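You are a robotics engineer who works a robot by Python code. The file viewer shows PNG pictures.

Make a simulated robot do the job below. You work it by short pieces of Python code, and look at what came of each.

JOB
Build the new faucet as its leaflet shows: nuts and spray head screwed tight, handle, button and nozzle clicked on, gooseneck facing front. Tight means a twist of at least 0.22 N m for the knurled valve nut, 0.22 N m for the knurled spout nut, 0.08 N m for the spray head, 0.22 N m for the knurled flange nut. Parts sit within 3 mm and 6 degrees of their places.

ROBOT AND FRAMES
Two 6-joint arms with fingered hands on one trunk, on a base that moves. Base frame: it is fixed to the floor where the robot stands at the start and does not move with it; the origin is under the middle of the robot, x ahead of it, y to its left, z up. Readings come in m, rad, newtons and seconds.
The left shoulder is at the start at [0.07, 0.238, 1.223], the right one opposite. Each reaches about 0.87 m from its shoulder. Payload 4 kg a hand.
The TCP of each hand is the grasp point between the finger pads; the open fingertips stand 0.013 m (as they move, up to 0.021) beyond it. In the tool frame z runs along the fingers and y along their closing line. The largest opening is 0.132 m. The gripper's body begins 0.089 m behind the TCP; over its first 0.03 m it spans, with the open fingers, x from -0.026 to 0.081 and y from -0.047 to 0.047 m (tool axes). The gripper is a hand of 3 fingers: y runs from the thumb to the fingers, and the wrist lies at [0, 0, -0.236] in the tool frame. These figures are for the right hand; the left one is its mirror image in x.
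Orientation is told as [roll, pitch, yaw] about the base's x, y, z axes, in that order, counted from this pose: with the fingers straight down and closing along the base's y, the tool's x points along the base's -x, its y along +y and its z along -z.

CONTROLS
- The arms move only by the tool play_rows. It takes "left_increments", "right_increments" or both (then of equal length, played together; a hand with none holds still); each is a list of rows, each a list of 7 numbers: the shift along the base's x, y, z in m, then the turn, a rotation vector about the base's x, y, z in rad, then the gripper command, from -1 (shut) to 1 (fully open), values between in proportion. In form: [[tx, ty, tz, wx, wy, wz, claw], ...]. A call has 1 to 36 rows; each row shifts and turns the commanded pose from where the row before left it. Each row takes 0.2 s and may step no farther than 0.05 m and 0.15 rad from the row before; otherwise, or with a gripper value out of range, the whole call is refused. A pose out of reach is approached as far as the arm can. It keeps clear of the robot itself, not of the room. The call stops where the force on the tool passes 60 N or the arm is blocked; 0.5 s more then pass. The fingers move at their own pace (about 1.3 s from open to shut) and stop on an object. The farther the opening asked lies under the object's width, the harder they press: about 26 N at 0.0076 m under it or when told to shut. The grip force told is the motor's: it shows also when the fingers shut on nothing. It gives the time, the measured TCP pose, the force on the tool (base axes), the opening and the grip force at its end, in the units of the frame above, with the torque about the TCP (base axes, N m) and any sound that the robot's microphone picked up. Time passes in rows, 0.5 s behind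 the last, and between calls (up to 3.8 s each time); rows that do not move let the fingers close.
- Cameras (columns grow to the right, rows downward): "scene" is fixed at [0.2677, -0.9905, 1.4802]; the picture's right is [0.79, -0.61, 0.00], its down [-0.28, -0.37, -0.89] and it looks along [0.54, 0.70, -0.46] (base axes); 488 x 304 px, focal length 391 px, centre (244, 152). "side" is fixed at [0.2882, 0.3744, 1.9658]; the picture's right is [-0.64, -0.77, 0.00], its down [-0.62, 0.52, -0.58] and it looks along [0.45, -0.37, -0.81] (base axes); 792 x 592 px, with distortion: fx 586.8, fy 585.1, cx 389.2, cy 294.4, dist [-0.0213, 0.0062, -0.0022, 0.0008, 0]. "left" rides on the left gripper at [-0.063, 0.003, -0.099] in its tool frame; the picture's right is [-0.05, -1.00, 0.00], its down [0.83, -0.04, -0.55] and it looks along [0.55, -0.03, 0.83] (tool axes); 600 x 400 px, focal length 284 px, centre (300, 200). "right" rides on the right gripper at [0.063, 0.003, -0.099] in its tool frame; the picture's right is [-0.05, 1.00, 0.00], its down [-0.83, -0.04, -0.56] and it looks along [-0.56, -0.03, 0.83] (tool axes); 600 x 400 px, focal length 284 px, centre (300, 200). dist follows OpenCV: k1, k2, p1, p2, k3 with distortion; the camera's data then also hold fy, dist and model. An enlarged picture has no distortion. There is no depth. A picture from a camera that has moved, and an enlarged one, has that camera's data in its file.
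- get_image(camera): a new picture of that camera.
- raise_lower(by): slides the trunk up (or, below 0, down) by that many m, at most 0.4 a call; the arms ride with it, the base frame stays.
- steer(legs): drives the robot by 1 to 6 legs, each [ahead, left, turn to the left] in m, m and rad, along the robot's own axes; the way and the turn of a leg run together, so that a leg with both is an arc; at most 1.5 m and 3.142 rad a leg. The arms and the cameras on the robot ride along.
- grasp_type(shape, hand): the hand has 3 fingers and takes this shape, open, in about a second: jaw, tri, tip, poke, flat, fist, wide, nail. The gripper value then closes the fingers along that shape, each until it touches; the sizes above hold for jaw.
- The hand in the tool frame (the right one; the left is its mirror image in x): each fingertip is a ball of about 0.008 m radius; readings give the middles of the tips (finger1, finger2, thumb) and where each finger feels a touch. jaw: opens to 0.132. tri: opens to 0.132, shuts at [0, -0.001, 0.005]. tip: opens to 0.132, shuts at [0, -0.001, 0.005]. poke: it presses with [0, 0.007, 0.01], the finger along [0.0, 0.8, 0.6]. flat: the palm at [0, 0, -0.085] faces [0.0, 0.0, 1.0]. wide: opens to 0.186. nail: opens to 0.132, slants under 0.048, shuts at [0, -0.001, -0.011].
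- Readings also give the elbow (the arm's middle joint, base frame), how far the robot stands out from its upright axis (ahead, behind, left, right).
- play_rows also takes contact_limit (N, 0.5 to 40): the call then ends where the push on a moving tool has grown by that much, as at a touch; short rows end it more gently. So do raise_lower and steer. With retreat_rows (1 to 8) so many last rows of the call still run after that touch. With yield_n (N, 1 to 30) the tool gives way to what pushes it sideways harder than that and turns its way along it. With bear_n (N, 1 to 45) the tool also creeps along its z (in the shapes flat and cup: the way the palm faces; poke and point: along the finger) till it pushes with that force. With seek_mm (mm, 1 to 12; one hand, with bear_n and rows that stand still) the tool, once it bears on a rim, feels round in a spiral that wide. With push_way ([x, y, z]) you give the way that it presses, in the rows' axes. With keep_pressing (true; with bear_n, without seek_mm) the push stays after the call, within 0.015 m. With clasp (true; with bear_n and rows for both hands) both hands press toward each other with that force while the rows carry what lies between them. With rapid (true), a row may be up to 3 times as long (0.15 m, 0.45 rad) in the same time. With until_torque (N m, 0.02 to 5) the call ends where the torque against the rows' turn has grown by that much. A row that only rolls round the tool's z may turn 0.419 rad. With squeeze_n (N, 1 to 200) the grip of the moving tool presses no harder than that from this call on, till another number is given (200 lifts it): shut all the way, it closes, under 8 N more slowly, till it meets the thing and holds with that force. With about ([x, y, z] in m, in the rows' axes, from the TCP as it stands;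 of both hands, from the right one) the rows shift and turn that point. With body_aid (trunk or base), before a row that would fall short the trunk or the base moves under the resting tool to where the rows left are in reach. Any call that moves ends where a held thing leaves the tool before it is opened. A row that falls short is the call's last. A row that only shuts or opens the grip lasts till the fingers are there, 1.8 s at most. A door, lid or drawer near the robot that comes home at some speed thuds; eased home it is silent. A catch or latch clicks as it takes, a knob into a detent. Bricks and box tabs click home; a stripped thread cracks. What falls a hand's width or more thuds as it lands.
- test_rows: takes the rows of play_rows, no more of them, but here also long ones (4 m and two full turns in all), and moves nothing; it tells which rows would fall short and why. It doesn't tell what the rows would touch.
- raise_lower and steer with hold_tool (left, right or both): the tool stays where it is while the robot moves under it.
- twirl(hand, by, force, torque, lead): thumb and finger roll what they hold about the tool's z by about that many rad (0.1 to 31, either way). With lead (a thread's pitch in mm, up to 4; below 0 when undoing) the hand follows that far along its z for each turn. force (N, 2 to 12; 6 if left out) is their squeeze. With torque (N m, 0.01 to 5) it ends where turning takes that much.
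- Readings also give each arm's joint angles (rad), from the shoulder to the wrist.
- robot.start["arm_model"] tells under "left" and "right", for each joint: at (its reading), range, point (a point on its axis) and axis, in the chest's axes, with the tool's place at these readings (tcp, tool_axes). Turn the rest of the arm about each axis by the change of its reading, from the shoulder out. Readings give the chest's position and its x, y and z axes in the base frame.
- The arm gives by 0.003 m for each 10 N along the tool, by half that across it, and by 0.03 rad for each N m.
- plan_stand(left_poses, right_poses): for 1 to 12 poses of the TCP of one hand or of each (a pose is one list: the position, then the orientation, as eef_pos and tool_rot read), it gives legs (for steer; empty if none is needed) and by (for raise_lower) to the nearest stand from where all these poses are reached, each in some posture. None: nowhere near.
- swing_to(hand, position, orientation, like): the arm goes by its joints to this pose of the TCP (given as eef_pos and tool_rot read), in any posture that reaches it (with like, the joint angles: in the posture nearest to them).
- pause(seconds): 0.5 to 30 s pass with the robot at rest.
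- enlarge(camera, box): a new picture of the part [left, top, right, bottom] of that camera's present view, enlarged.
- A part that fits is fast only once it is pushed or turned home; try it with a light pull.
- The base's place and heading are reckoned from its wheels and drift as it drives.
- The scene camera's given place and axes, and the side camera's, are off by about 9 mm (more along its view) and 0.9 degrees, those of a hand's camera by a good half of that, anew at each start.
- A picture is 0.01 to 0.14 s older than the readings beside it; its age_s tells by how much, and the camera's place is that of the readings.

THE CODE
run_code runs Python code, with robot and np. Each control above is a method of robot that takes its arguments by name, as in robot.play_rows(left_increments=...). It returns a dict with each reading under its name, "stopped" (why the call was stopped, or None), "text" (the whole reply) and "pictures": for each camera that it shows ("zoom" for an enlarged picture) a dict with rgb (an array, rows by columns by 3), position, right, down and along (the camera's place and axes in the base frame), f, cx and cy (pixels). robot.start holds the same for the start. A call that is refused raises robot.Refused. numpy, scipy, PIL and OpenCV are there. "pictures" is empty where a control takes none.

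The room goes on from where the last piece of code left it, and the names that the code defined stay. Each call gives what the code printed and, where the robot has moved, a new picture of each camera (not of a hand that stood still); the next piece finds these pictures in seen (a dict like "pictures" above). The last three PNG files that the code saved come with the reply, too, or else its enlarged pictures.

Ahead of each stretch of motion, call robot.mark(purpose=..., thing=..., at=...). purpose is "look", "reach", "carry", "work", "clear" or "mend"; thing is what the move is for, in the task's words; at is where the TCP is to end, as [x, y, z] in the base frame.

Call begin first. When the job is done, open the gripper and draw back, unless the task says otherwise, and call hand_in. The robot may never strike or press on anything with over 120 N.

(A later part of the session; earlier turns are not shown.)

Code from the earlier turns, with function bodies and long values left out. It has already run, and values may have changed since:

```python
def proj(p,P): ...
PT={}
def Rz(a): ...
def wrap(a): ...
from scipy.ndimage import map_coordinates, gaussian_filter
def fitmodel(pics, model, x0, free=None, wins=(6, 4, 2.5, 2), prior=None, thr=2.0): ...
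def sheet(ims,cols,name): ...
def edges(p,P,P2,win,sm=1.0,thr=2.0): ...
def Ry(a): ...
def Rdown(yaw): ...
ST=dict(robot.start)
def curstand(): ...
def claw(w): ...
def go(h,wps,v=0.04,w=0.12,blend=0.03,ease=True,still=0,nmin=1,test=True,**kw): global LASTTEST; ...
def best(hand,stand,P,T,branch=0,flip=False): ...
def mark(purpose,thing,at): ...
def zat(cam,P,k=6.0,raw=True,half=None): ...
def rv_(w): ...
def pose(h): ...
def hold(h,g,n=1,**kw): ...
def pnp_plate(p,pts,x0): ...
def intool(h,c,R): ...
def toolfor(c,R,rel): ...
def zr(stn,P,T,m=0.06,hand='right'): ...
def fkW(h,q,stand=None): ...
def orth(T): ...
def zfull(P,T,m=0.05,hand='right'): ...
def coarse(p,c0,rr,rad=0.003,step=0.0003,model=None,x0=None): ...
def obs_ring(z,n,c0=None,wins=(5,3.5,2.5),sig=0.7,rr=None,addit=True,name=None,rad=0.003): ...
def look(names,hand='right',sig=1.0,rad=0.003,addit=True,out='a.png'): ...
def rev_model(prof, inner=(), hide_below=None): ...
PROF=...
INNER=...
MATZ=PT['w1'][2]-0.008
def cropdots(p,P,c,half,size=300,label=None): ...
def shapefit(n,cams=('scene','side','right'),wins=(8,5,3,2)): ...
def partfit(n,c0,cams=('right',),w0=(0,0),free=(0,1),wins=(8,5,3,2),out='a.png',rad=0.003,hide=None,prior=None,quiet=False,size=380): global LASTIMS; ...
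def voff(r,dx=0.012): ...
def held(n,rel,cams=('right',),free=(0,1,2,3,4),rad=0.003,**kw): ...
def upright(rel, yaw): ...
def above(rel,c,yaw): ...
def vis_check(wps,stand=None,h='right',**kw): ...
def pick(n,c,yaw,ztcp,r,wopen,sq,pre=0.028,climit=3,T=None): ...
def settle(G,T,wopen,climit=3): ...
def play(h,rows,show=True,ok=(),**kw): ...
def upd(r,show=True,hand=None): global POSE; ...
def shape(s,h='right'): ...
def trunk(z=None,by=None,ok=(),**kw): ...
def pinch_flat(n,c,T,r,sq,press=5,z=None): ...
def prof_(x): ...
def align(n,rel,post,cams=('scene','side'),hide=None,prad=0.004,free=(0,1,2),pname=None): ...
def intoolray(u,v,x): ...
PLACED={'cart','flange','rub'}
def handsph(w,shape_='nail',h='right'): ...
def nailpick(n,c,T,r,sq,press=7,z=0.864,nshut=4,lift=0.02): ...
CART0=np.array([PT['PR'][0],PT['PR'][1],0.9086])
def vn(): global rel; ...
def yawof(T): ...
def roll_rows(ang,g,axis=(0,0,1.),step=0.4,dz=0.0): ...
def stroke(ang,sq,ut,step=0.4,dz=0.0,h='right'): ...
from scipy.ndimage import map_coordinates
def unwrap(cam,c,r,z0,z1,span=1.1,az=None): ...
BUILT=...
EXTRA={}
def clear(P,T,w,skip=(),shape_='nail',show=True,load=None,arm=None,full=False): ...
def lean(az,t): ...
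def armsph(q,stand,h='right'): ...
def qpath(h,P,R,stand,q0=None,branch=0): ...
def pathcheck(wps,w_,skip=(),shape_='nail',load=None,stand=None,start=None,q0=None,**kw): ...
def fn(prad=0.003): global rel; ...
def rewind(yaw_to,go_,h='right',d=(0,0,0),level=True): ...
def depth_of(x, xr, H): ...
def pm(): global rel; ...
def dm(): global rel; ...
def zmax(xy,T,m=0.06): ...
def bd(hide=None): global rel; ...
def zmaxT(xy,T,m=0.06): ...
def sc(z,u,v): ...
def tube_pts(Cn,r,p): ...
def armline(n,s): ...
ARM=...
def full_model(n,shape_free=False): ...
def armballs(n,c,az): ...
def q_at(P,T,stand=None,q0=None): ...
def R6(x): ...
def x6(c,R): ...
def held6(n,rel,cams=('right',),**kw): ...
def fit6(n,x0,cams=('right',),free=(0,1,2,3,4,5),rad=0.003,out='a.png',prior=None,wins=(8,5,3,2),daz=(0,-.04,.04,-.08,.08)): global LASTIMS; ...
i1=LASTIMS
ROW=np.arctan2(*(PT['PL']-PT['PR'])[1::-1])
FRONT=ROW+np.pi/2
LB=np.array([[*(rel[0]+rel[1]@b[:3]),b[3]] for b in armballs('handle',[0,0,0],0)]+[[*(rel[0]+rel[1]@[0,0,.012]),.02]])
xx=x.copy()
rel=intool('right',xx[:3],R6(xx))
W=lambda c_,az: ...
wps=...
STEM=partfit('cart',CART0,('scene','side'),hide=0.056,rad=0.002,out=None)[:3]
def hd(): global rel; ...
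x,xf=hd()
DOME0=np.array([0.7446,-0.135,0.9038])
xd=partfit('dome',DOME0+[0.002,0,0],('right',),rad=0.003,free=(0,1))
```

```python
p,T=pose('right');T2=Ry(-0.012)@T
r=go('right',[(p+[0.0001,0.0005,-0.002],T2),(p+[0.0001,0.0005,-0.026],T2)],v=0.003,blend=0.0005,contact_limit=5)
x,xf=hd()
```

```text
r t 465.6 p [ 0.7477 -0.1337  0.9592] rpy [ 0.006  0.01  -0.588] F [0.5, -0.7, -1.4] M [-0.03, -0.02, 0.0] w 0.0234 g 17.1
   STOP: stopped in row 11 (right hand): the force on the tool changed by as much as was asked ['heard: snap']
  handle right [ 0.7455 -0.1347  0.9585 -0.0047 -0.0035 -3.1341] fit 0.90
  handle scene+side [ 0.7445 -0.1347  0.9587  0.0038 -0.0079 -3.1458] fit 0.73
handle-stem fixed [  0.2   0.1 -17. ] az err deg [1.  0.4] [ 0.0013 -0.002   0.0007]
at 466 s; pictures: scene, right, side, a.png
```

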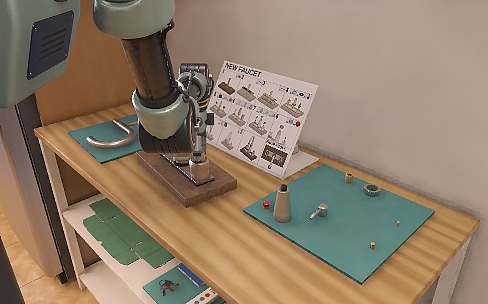

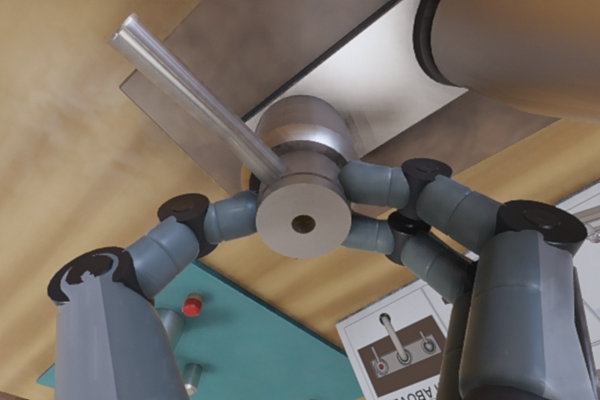

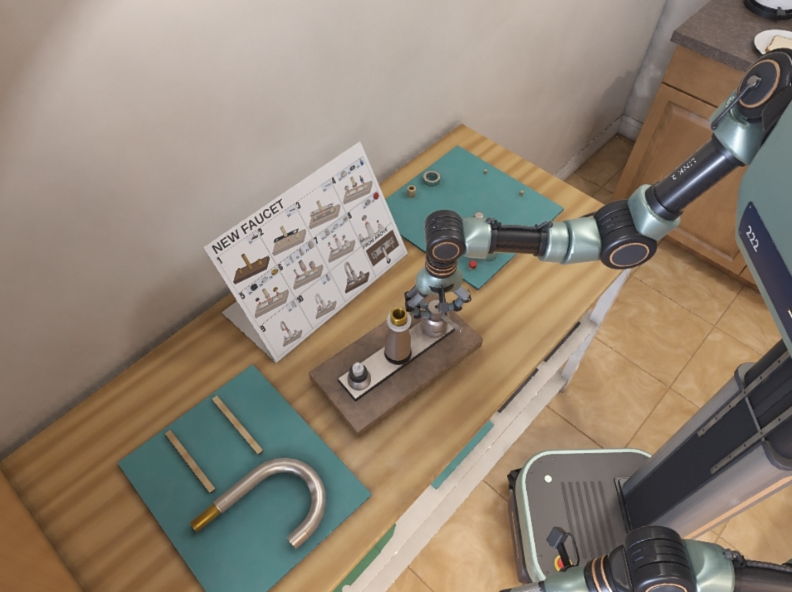

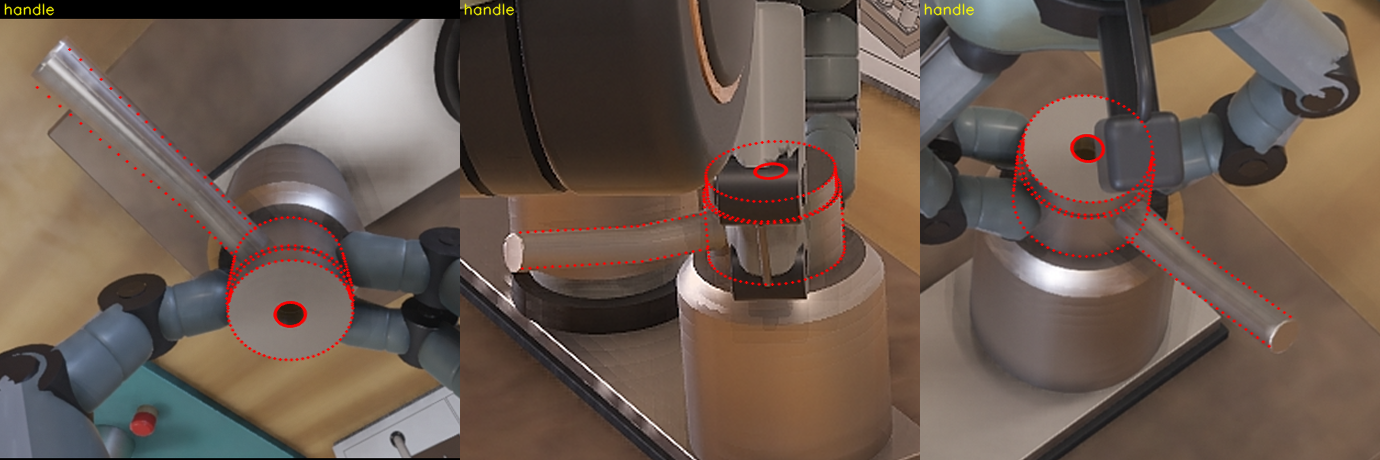

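```python
p,T=pose('right');mark('work','handle',p)
r=play('right',[[0,0,0.0006,0,0,0,-1.]]*5,contact_limit=2.5)
print(r['text'].split('\n')[0]);x,xf=hd()
```

```text
r t 466.7 p [ 0.7478 -0.1337  0.9592] rpy [ 0.005  0.01  -0.588] F [-0.4, -0.4, 0.1] M [0.0, -0.02, -0.02] w 0.0232 g 17.0
   STOP: stopped in row 3 (right hand): the force on the tool changed by as much as was asked 
time_s: 466.7
  handle right [ 0.7455 -0.1346  0.9584 -0.0038 -0.0029 -3.1344] fit 0.91
  handle scene+side [ 0.7445 -0.1347  0.9587  0.0009 -0.0085 -3.1485] fit 0.74
handle-stem fixed [  0.2   0.1 -17. ] az err deg [1.  0.2] [ 0.0013 -0.002   0.0008]
at 467 s; pictures: scene, side, a.png
```

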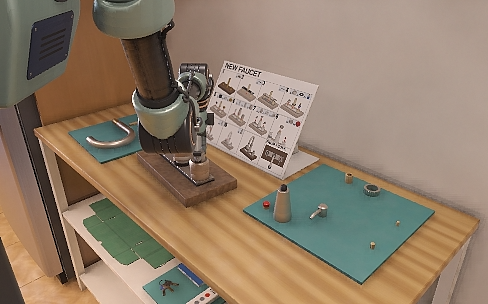

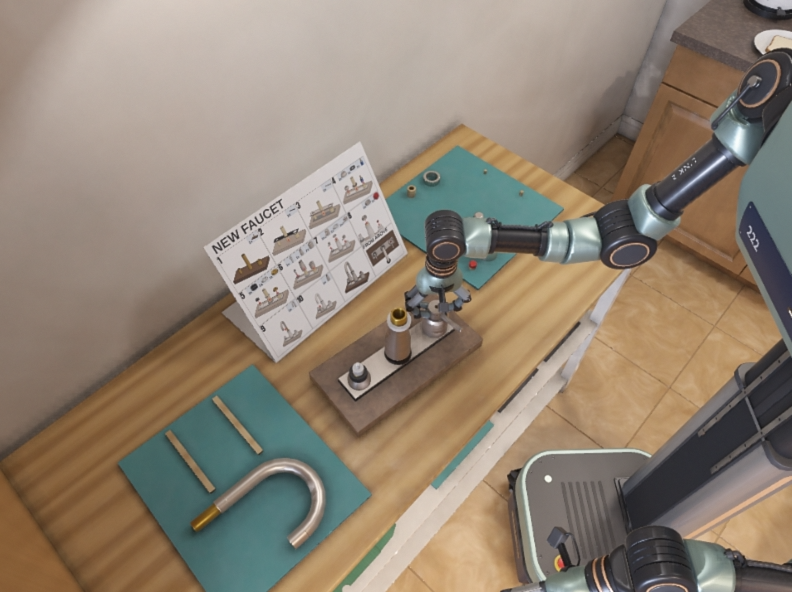

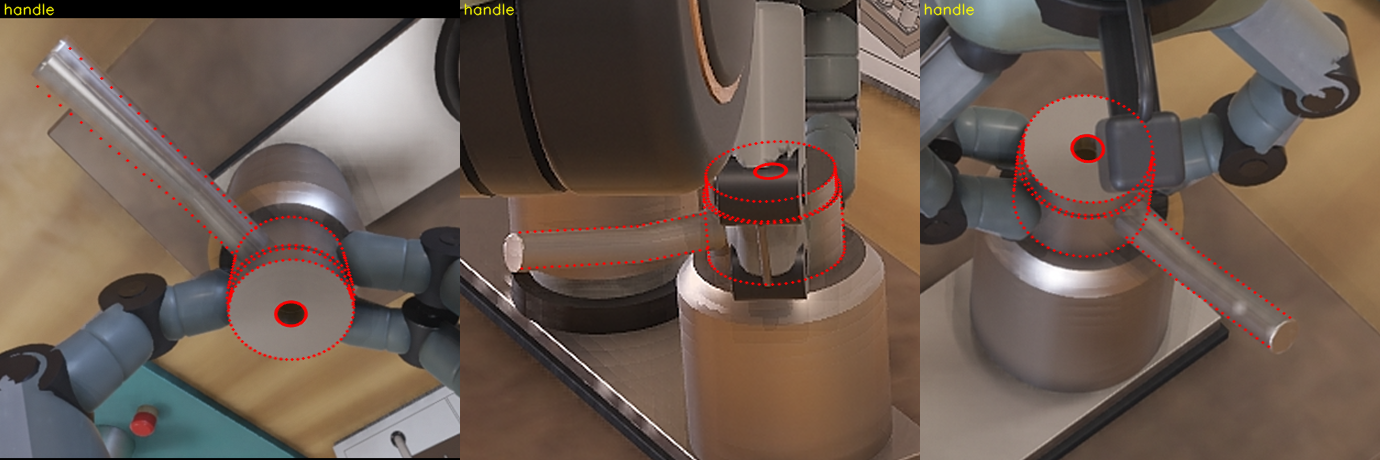

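```python
HANDLE=xf.copy();p,T=pose('right');mark('clear','handle',[p[0],p[1],1.01])
hold('right',claw(0.041),1)
BUILT['PR']=(np.array([*PT['PR'][:2],0.903]),np.array([[.0275,0],[.0275,.048],[.023,.054],[.018,.055],[.018,.08]]))
EXTRA['LEVER']=armballs('handle',HANDLE[:3],FRONT)
cn=np.array([0.924,-0.447,MATZ]);TN=Rdown(0.18);g=claw(0.034);G=np.array([cn[0],cn[1],0.872])-TN@[-0.0003,0.0007,0];p,T=pose('right')
wps=[([p[0],p[1],1.005],Rdown(-0.56),claw(0.041)),([0.85,-0.26,1.015],Rdown(-0.2),g),([G[0],G[1]+0.02,0.975],Rdown(0.14),g),([G[0],G[1],0.94],TN,g),([G[0],G[1],0.913],TN,g)]
rows=pathcheck(wps,0.038,v=0.04,blend=0.01)
mark('reach','nozzle',G)
go('right',wps,v=0.04,blend=0.01)
xn=fit6('noz',[*cn,0,0,3.32],free=(0,1,5));i1=LASTIMS
xh=fit6('handle',HANDLE,('scene','side'));sheet(i1+LASTIMS,3,'a.png');print(np.degrees(wrap(xh[5]-FRONT)))
```

```text
r t 468.5 p [ 0.7483 -0.1358  0.9584] rpy [ 0.005  0.01  -0.588] F [-0.8, 0.0, 0.1] M [0.0, 0.02, 0.02] w 0.0388 g 0.1
14 rows; margins [0.35, 0.29, 0.2, 0.19, 0.2, 0.21, 0.24, 0.29, 0.36, 0.43, 0.51, 0.58, 0.65, 0.7, 0.73] q [ 0.04  0.76  0.    1.12  0.8  -1.28 -1.18] maxdq [0.05 0.1  0.   0.09 0.1  0.09 0.12]
  clear PR:0 PR:2 PR:26 PR:31 PR:52 PR:82 spray:104 spray:79 spray:62 spray:55 spray:58 spray:57 spray:50 noz:34 noz:23
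r t 472.5 p [ 0.9238 -0.447   0.9131] rpy [-0.001  0.004  0.181] F [-0.5, 0.6, 0.5] M [0.02, 0.04, 0.0] w 0.0337 g 0.1
  noz right [ 0.9235 -0.4477  0.8693  0.      0.      3.297 ] fit 0.84
  handle scene+side [ 0.7445 -0.1348  0.9587 -0.0004 -0.0088 -3.146 ] fit 0.85
0.3383519024648321
at 472 s; pictures: scene, right, side, a.png
```

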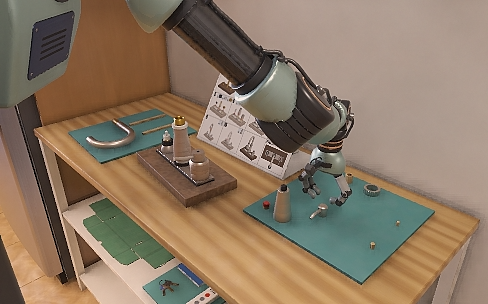

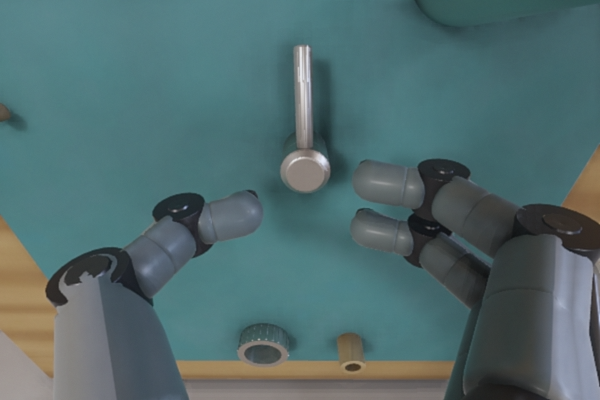

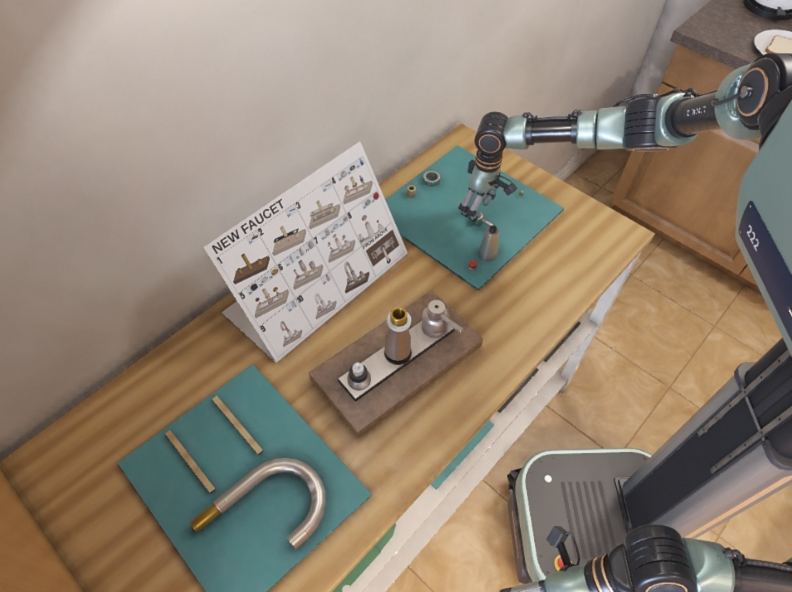

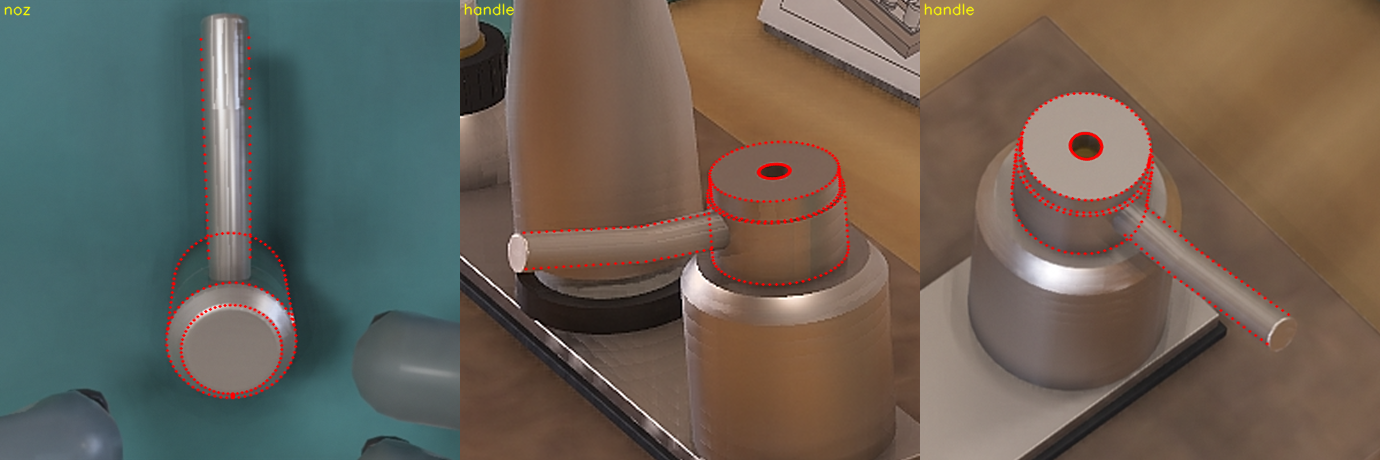

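```python
HANDLE=xh.copy();c=xn[:3].copy();TN=Rdown(xn[5]-np.pi);G=np.array([c[0],c[1],0.8715])-TN@[-0.0002,0.0007,0];p,_=pose('right')
go('right',[([G[0],G[1],p[2]-0.012],TN),(G,TN)],v=0.01,blend=0.002)
xn=fit6('noz',xn,free=(0,1,2,5),daz=(0,));rel=intool('right',xn[:3],R6(xn));print(rel[0])
if np.hypot(rel[0][0],rel[0][1]-0.0007)<0.0018:
    hold('right',-1,2,squeeze_n=12);print(ST['right_fingertips'],ST['right_touch'])
    p,T=pose('right');mark('carry','nozzle',[PT['PL'][0],PT['PL'][1],0.96])
    go('right',[(p+[0,0,0.03],T)],v=0.01)
    x,rel=held6('noz',rel);i1=LASTIMS;xf,_=held6('noz',rel,('scene','side'),prior=[1,1,1,.02,.02,1]);sheet(i1+LASTIMS,3,'a.png');print(rel[0],ST['right_touch'])
```

```text
r t 474.0 p [ 0.9223 -0.4479  0.8718] rpy [-0.001 -0.003  0.155] F [0.4, -0.4, -0.1] M [0.0, 0.02, 0.0] w 0.0337 g 0.2
  noz right [ 0.9239 -0.448   0.8695  0.      0.      3.2926] fit 0.86
[-0.0015 -0.0004  0.0023]
at 474 s; pictures: scene, right, side, a.png
```

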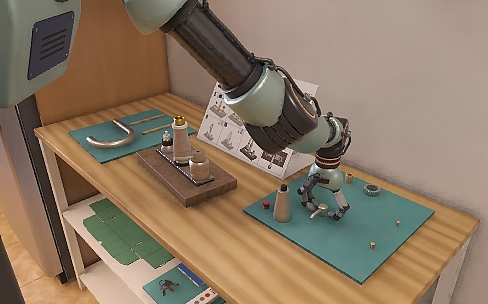

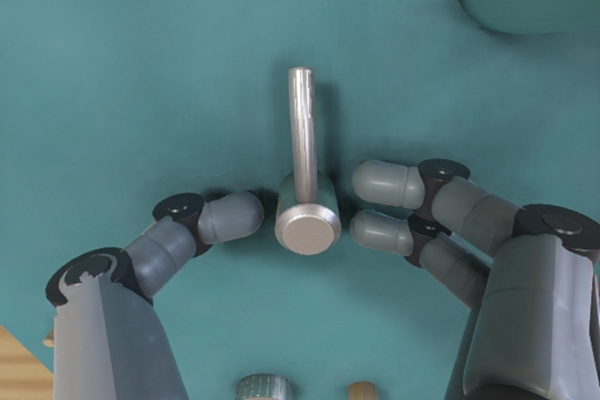

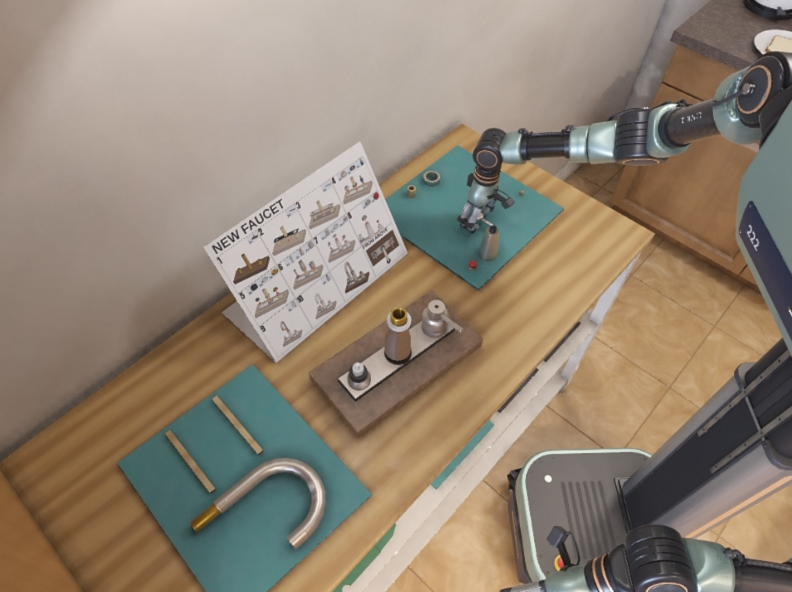

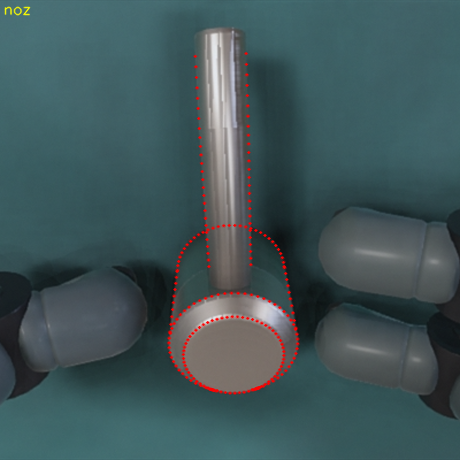

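```python
p,T=pose('right');d=T@[-0.0010,-0.0006,0]
play('right',[[float(d[0]),float(d[1]),0,0,0,0,claw(0.03)]])
rel=intool('right',xn[:3],R6(xn));print(rel[0])
hold('right',-1,2,squeeze_n=12);print(ST['right_fingertips'],ST['right_touch'])
p,T=pose('right');mark('carry','nozzle',[PT['PL'][0],PT['PL'][1],0.96])
go('right',[(p+[0,0,0.03],T)],v=0.01)
x,rel=held6('noz',rel);i1=LASTIMS;xf,_=held6('noz',rel,('scene','side'),prior=[1,1,1,.02,.02,1]);sheet(i1+LASTIMS,3,'a.png');print(rel[0],ST['right_touch'])
```

```text
r t 474.7 p [ 0.9243 -0.4489  0.8719] rpy [-0.    -0.004  0.156] F [-0.1, 0.0, 0.2] M [0.01, 0.0, 0.02] w 0.0318 g 4.1
[0.0003 0.0009 0.0024]
r t 476.0 p [ 0.9259 -0.449   0.8717] rpy [ 0.001 -0.004  0.156] F [0.7, -0.9, -0.6] M [0.03, 0.0, 0.01] w 0.0166 g 12.5
[[0.0119, 0.0145, -0.0115], [-0.0117, 0.0149, -0.0115], [0.0005, -0.0165, -0.0127]] [[0.0079, 0.0104, -0.0094], [-0.008, 0.0096, -0.0083], [0.0005, -0.0108, -0.012]]
r t 477.5 p [ 0.9251 -0.4486  0.9017] rpy [-0.002 -0.005  0.156] F [-0.3, 0.0, -1.0] M [0.01, 0.0, -0.05] w 0.0155 g 11.5
  noz right [ 0.9256 -0.4486  0.9002 -0.0584 -0.0006 -2.9023] fit 0.85
  noz scene+side [ 0.9252 -0.4478  0.8997 -0.0671 -0.0006 -2.9418] fit 0.74
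[-0.0005 -0.0001  0.0016] [[0.0074, 0.0103, -0.008], [-0.0081, 0.0089, -0.0084], [0.0001, -0.0106, -0.0113]]
at 477 s; pictures: scene, right, side, a.png
```

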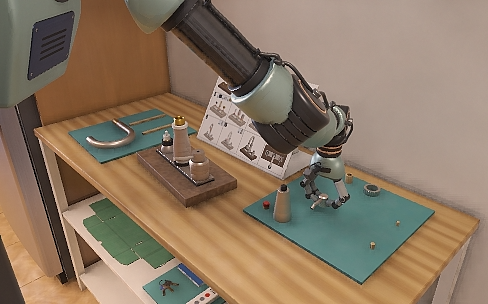

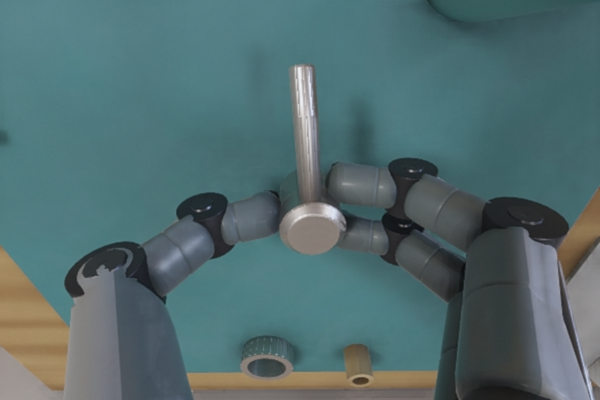

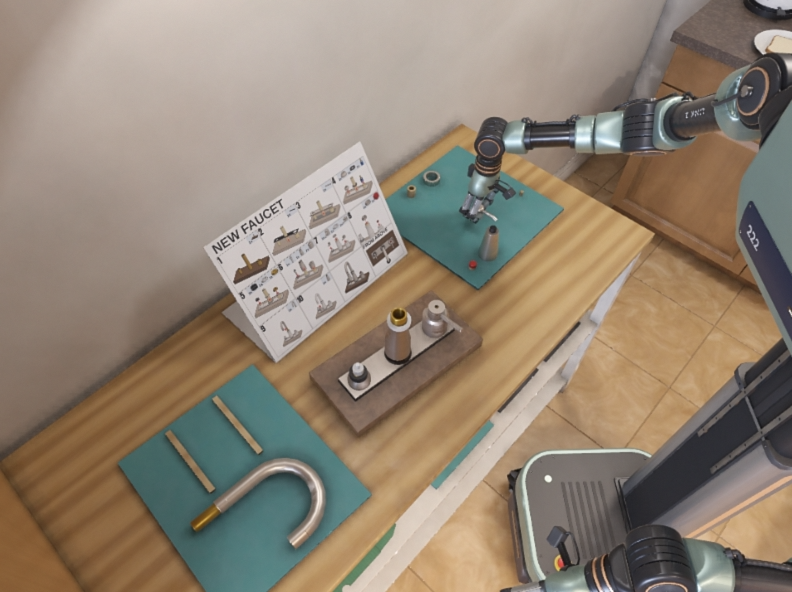

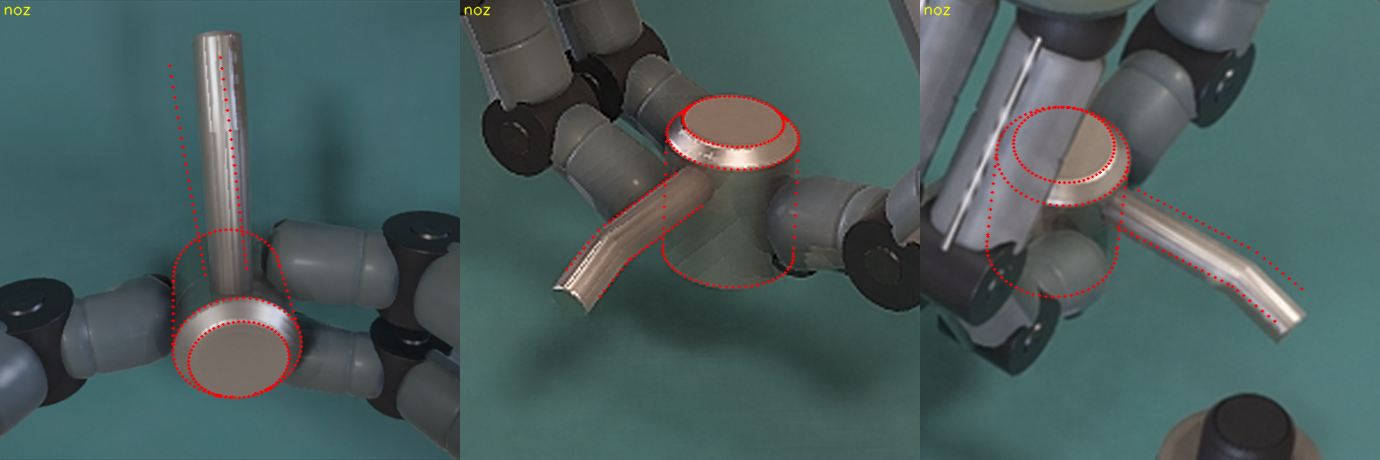

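```python
def azscan(n,x,ps,span=0.2):
    rho,z,r=armline(n,ARM[n]['s']);A=x[5]+np.arange(-span,span,0.003);S=np.zeros(len(A))
    for p in ps:
        if '_f' not in p: p['_f']=gaussian_filter(p['rgb'].astype(np.float32),(1,1,0))
        for i,a in enumerate(A):
            Cn=x[:3]+np.stack([rho,0*rho,z],1)@(rv_(np.array([x[3],x[4],0.]))@Rz(a)).T
            smp=[]
            for rr in(r*0.78,r*1.22,r*1.7):
                uv=proj(p,tube_pts(Cn,rr,p)[0])-0.5;smp.append(np.stack([map_coordinates(p['_f'][...,k],[uv[:,1],uv[:,0]],order=1,mode='nearest') for k in range(3)],-1))
            gi=np.linalg.norm(smp[0]-smp[1],axis=1);go_=np.linalg.norm(smp[2]-smp[1],axis=1);g=np.minimum(gi,30)-np.minimum(go_,30)
            S[i]+=np.minimum(g[:26],g[26:]).sum()+0.5*g.sum()
    S=gaussian_filter(S,1.5);return A[np.argmax(S)]
def fit6(n,x0,cams=('right',),free=(0,1,2,3,4,5),rad=0.003,out='a.png',prior=None,wins=(8,5,3,2),daz=None):
    x0=np.array(x0,float);L=ARM[n]['knots'][-1];ctr=x0[:3]+Rz(x0[5])@[L*0.35,0,0.015]
    ps=[zat(cam,ctr,raw=False,half=L*0.8) for cam in cams];md=full_model(n);rm=rev_model(PROF[n],INNER.get(n,()))
    if rad: x0[:3]=coarse(ps[0],None,None,rad,model=rm,x0=x0[:5])
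    x=x0.copy();x[:5],m,fr=fitmodel(ps,rm,x0[:5],free=[f for f in free if f<5],wins=wins,prior=None if prior is None else prior[:5])
    if 5 in free: x[5]=azscan(n,x,ps)
    print(' ',n,'+'.join(cams),x,'fit %.2f'%fr)
    global LASTIMS;LASTIMS=[cropdots(p,md(x,p)[0],ctr,L*0.8,460,n) for p in ps]
    if out: sheet(LASTIMS,len(ps),out)
    return x
x,rel=held6('noz',rel);i1=LASTIMS;xf,_=held6('noz',rel,('scene','side'),prior=[1,1,1,.02,.02,1]);sheet(i1+LASTIMS,3,'a.png')
PLACED.add('noz');EXTRA.pop('SPOUT')
W=lambda c_,az:toolfor(c_,Rz(az),rel)
wps=[W([0.925,-0.42,0.96],3.28),W([0.915,-0.30,1.03],3.25),W([0.875,-0.12,1.09],3.2),W([0.79,0.02,1.15],3.15),W([PT['PL'][0]+0.001,PT['PL'][1],1.168],FRONT)]
LB=np.array([[*(rel[0]+rel[1]@b[:3]),b[3]] for b in armballs('noz',[0,0,0],0)]+[[*(rel[0]+rel[1]@[0,0,.012]),.016]])
rows=pathcheck(wps,0.016,load=LB,v=0.04,blend=0.012)
for zt,z in((1.30,0.978),(1.30,0.958),(1.28,0.958)): print(best('right',(*curstand()[:3],zt),*W([*PT['PL'][:2],z],FRONT)))
```

```text
noz right [ 0.9256 -0.4486  0.9001 -0.0569  0.0022 -2.9703] fit 0.86
  noz scene+side [ 0.9251 -0.4477  0.8996 -0.0678  0.0044 -2.9453] fit 0.74
18 rows; margins [0.71, 0.72, 0.68, 0.6, 0.51, 0.42, 0.34, 0.28, 0.24, 0.2, 0.19, 0.19, 0.17, 0.16, 0.17, 0.19, 0.21, 0.21, 0.19] q [ 1.04 -0.21  0.    0.76 -0.1  -1.75 -0.49] maxdq [0.08 0.09 0.   0.12 0.09 0.09 0.09]
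  clear spray:43 spray:45 spray:38 spray:36 spray:55 spray:86 spray:121 leaflet:128 leaflet:137 PR:132 PR:129 PM:108 PM:90 PM:85 PM:92 PM:101 PM:116 PM:130 PM:138
0.1856727939537254
0.1882493492894735
0.1856727939537254
at 477 s; pictures: a.png
```

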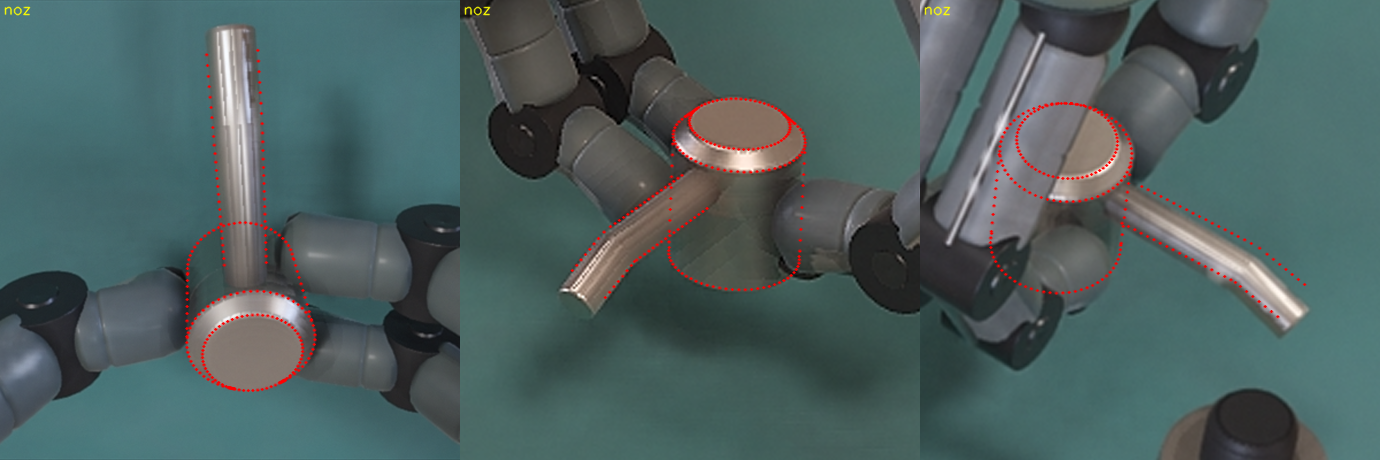

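```python
PUMP=partfit('pump',[*PT['PL'][:2],0.9039],('scene','side'),hide=0.04,free=(0,1,2),rad=0.002,out='b.png')
go('right',wps,v=0.04,blend=0.012)
trunk(1.302)
def nz(pumpfit=True):
    global rel
    x,rel=held6('noz',rel,rad=0.002);i1=LASTIMS
    xf,_=held6('noz',rel,('side',),free=(0,1,5));i2=LASTIMS
    xq=partfit('fnut',[PT['PL'][0]+0.002,PT['PL'][1],0.9255],('right',),rad=0.004,size=460);i3=LASTIMS
    print('noz-fnut hand',((x[:3]-xq[:3])*1000).round(1),'side',((xf[:3]-PUMP[:3])*1000).round(1),'az err',np.degrees(wrap(np.array([x[5],xf[5]])-FRONT)).round(1),rel[0])
    sheet(i1+i2+i3,3,'a.png');return x,xf,xq
x,xf,xq=nz()
```

```text
pump scene+side [0.7462 0.0692 0.904  0.     0.    ] moved [-0.5  0.1  0.1] fit 0.86
r t 481.6 p [0.7467 0.0703 1.1695] rpy [ 0.059 -0.019 -0.023] F [-0.2, 0.3, 0.0] M [0.01, -0.03, 0.01] w 0.0153 g 12.1
r t 484.5 p [0.7459 0.069  0.9823] rpy [ 0.054 -0.016 -0.023] F [-0.3, -0.9, -1.1] M [0.02, 0.01, -0.01] w 0.0153 g 12.6
  noz right [ 0.7466  0.0686  0.981   0.0069 -0.0116  3.1593] fit 0.74
  noz side [ 0.7454  0.0696  0.981   0.0069 -0.0116 -3.1379] fit 0.75
  fnut right [0.7477 0.0682 0.9255 0.     0.    ] moved [-1.1 -0.9  0. ] fit 0.65
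noz-fnut hand [-1.1  0.4 55.5] side [-0.8  0.3 77. ] az err [1.6 0.8] [-0.0007 -0.0005  0.0012]
at 485 s; pictures: scene, right, left, side, b.png, a.png
```

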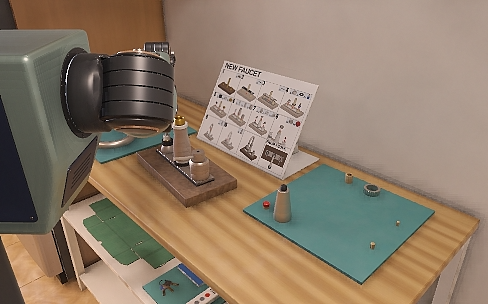

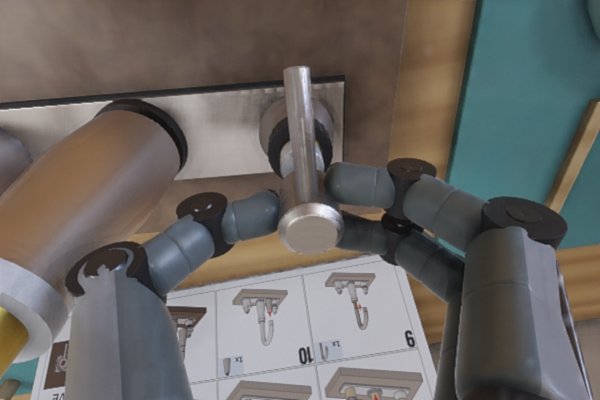

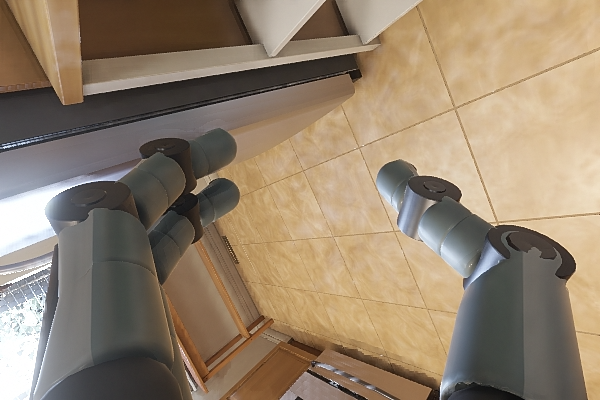

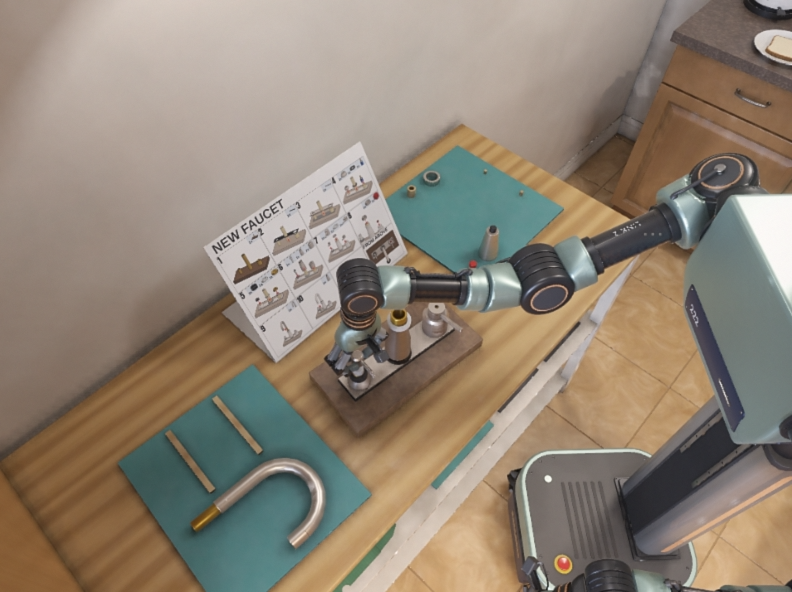

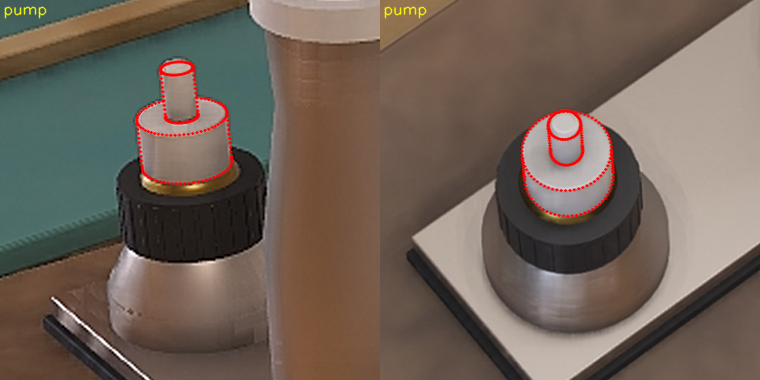

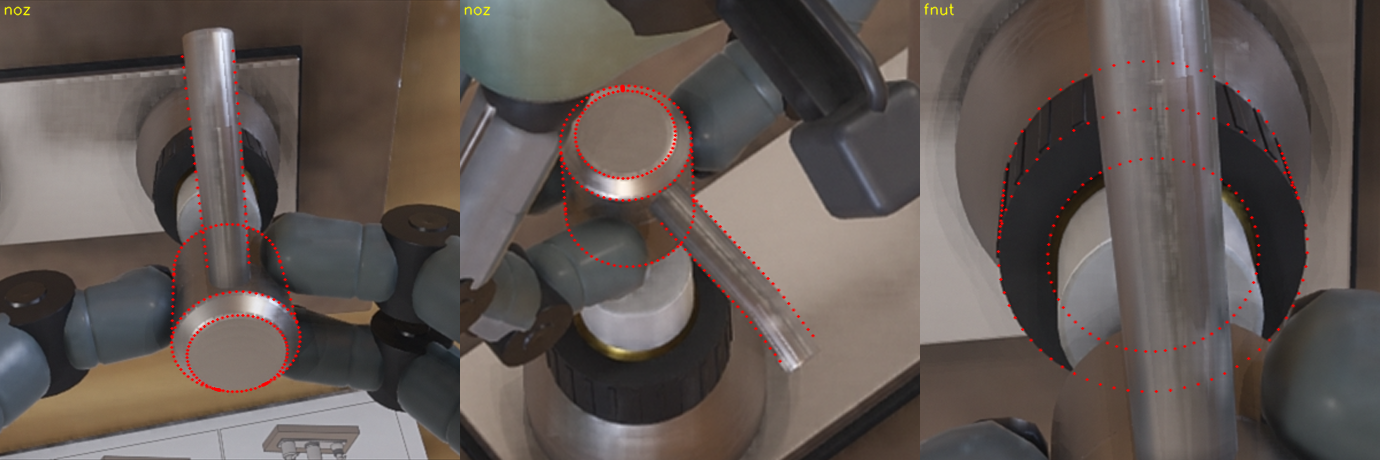

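```python
xx=x.copy();xx[5]=x[5]-0.005;rel=intool('right',xx[:3],R6(xx))
P2,T2=toolfor(x[:3]+[0.0007,-0.0003,-0.007],Rz(FRONT),rel)
go('right',[(P2,T2)],v=0.004,nmin=2)
x,xf,xq=nz()
```

```text
r t 486.4 p [0.7471 0.0676 0.9751] rpy [ 0.048 -0.005 -0.047] F [-0.7, -0.2, -0.3] M [-0.03, 0.01, -0.01] w 0.0153 g 12.1
  noz right [0.7479 0.0672 0.9737 0.0008 0.0028 3.1341] fit 0.78
  noz side [0.7457 0.0688 0.9737 0.0008 0.0028 3.1231] fit 0.81
  fnut right [0.7488 0.0676 0.9255 0.     0.    ] moved [ 0.1 -1.5  0. ] fit 0.71
noz-fnut hand [-1.  -0.4 48.2] side [-0.5 -0.4 69.7] az err [ 0.2 -0.5] [-0.0007 -0.0005  0.0014]
at 486 s; pictures: scene, right, side, a.png
```

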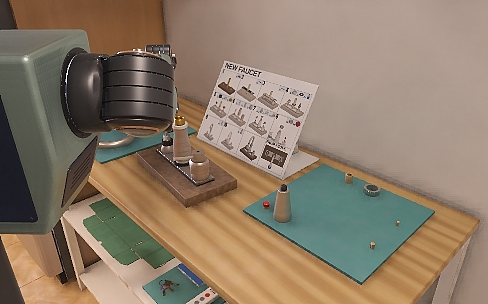

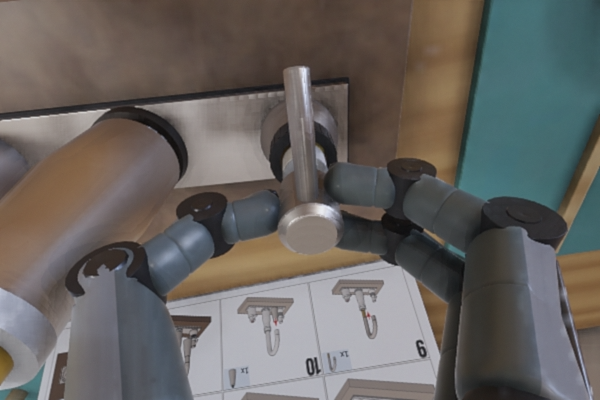

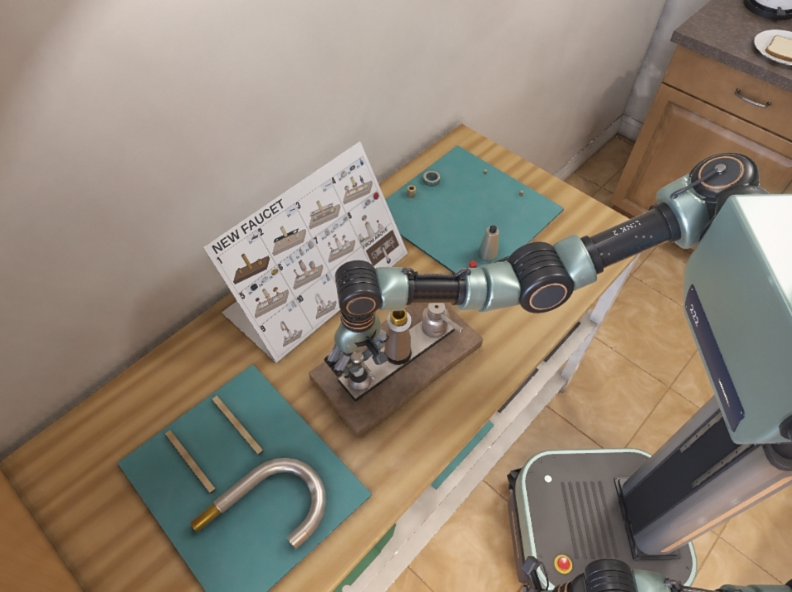

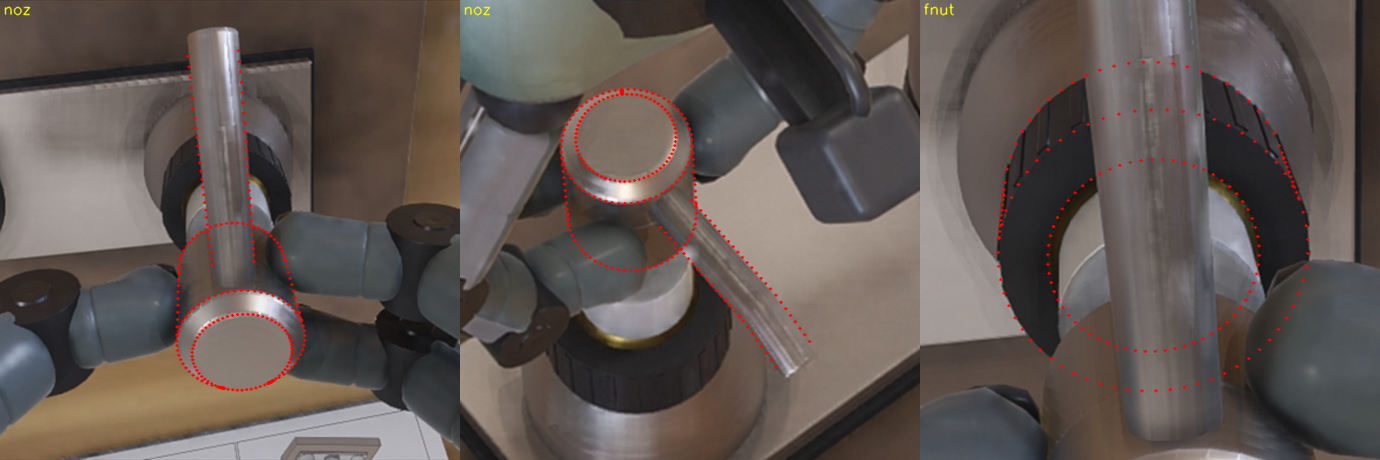

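```python
p,T=pose('right');d=np.array([0.0005,0.0003,0])
r=go('right',[(p+d+[0,0,-0.001],T),(p+d+[0,0,-0.019],T)],v=0.0025,blend=0.0003,contact_limit=5)
x,xf,xq=nz()
```

```text
r t 488.5 p [0.7478 0.0689 0.9643] rpy [ 0.048 -0.005 -0.045] F [-0.2, 0.6, 0.7] M [0.02, -0.02, -0.03] w 0.0156 g 11.7
   STOP: stopped in row 8 (right hand): the force on the tool changed by as much as was asked 
  noz right [ 0.7486  0.0685  0.9631  0.0169 -0.0003  3.1375] fit 0.80
  noz side [ 0.7466  0.0678  0.9631  0.0169 -0.0003  3.1325] fit 0.79
  fnut right [0.7488 0.0697 0.9255 0.     0.    ] moved [0.  0.6 0. ] fit 0.70
noz-fnut hand [-0.2 -1.3 37.6] side [ 0.4 -1.4 59.1] az err [0.4 0.1] [-0.0008 -0.0005  0.0012]
at 489 s; pictures: scene, right, side, a.png
```

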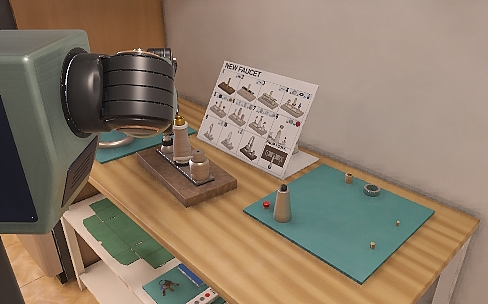

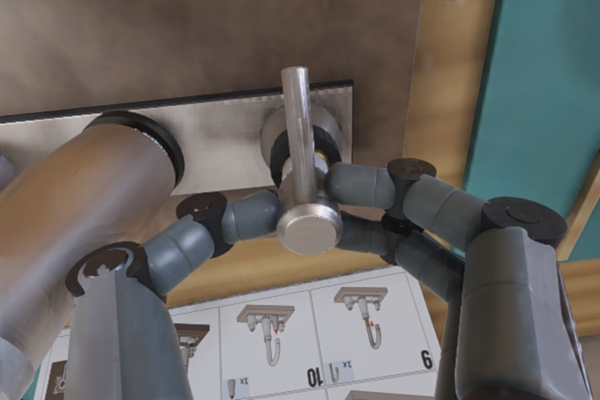

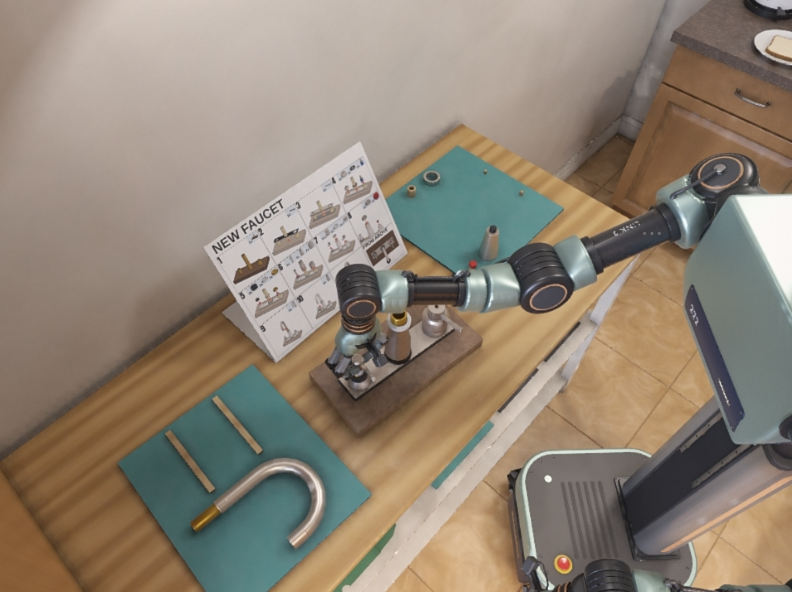

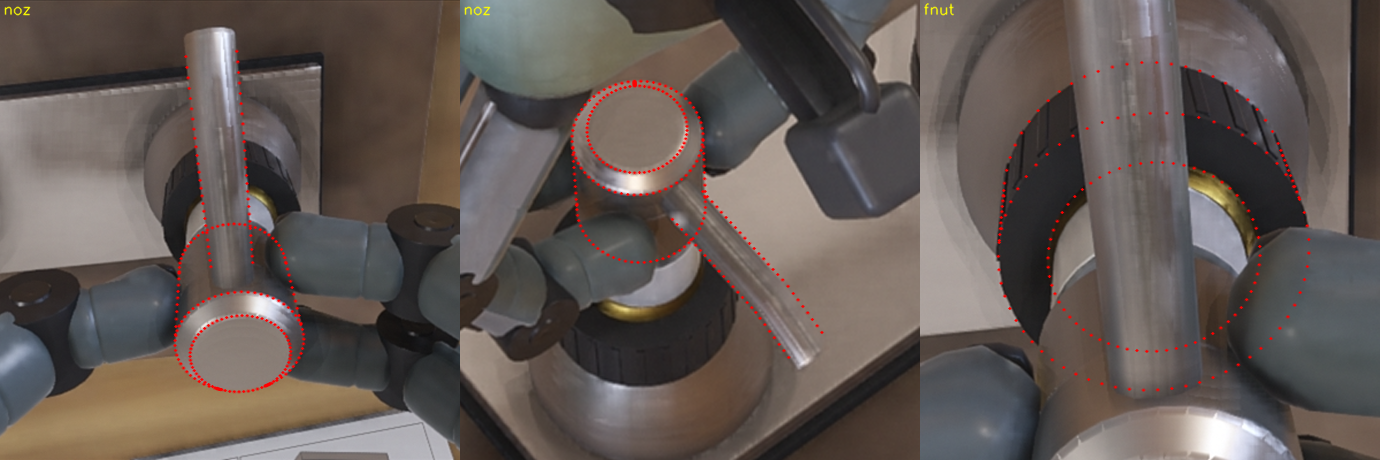

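```python
p,T=pose('right');mark('work','nozzle',p+[0,0,-0.005])
r=play('right',[[0,0.0008,-0.0005,0,0,0,-1.]]+[[0,0,-0.0012,0,0,0,-1.]]*7,contact_limit=9,squeeze_n=15)
x,xf,xq=nz();print(ST['right_touch'])
```

```text
r t 490.6 p [0.7499 0.0698 0.9641] rpy [ 0.046 -0.004 -0.047] F [0.0, 0.4, 1.9] M [0.01, 0.02, 0.0] w 0.0153 g 15.5
   STOP: stopped in row 7 (right hand): the force on the tool changed by as much as was asked 
  noz right [0.7507 0.0693 0.9627 0.0005 0.0109 3.1485] fit 0.75
  noz side [ 0.7468  0.0692  0.9627  0.0005  0.0109 -3.1427] fit 0.76
  fnut right [0.7504 0.0691 0.9255 0.     0.    ] moved [ 1.7 -0.   0. ] fit 0.72
noz-fnut hand [ 0.2  0.2 37.2] side [ 0.6  0.  58.7] az err [1.  0.5] [-0.0008 -0.0006  0.0014]
[[0.0062, 0.0091, -0.0056], [-0.0074, 0.01, -0.0067], [-0.0007, -0.0127, -0.0116]]
at 491 s; pictures: scene, side, a.png
```

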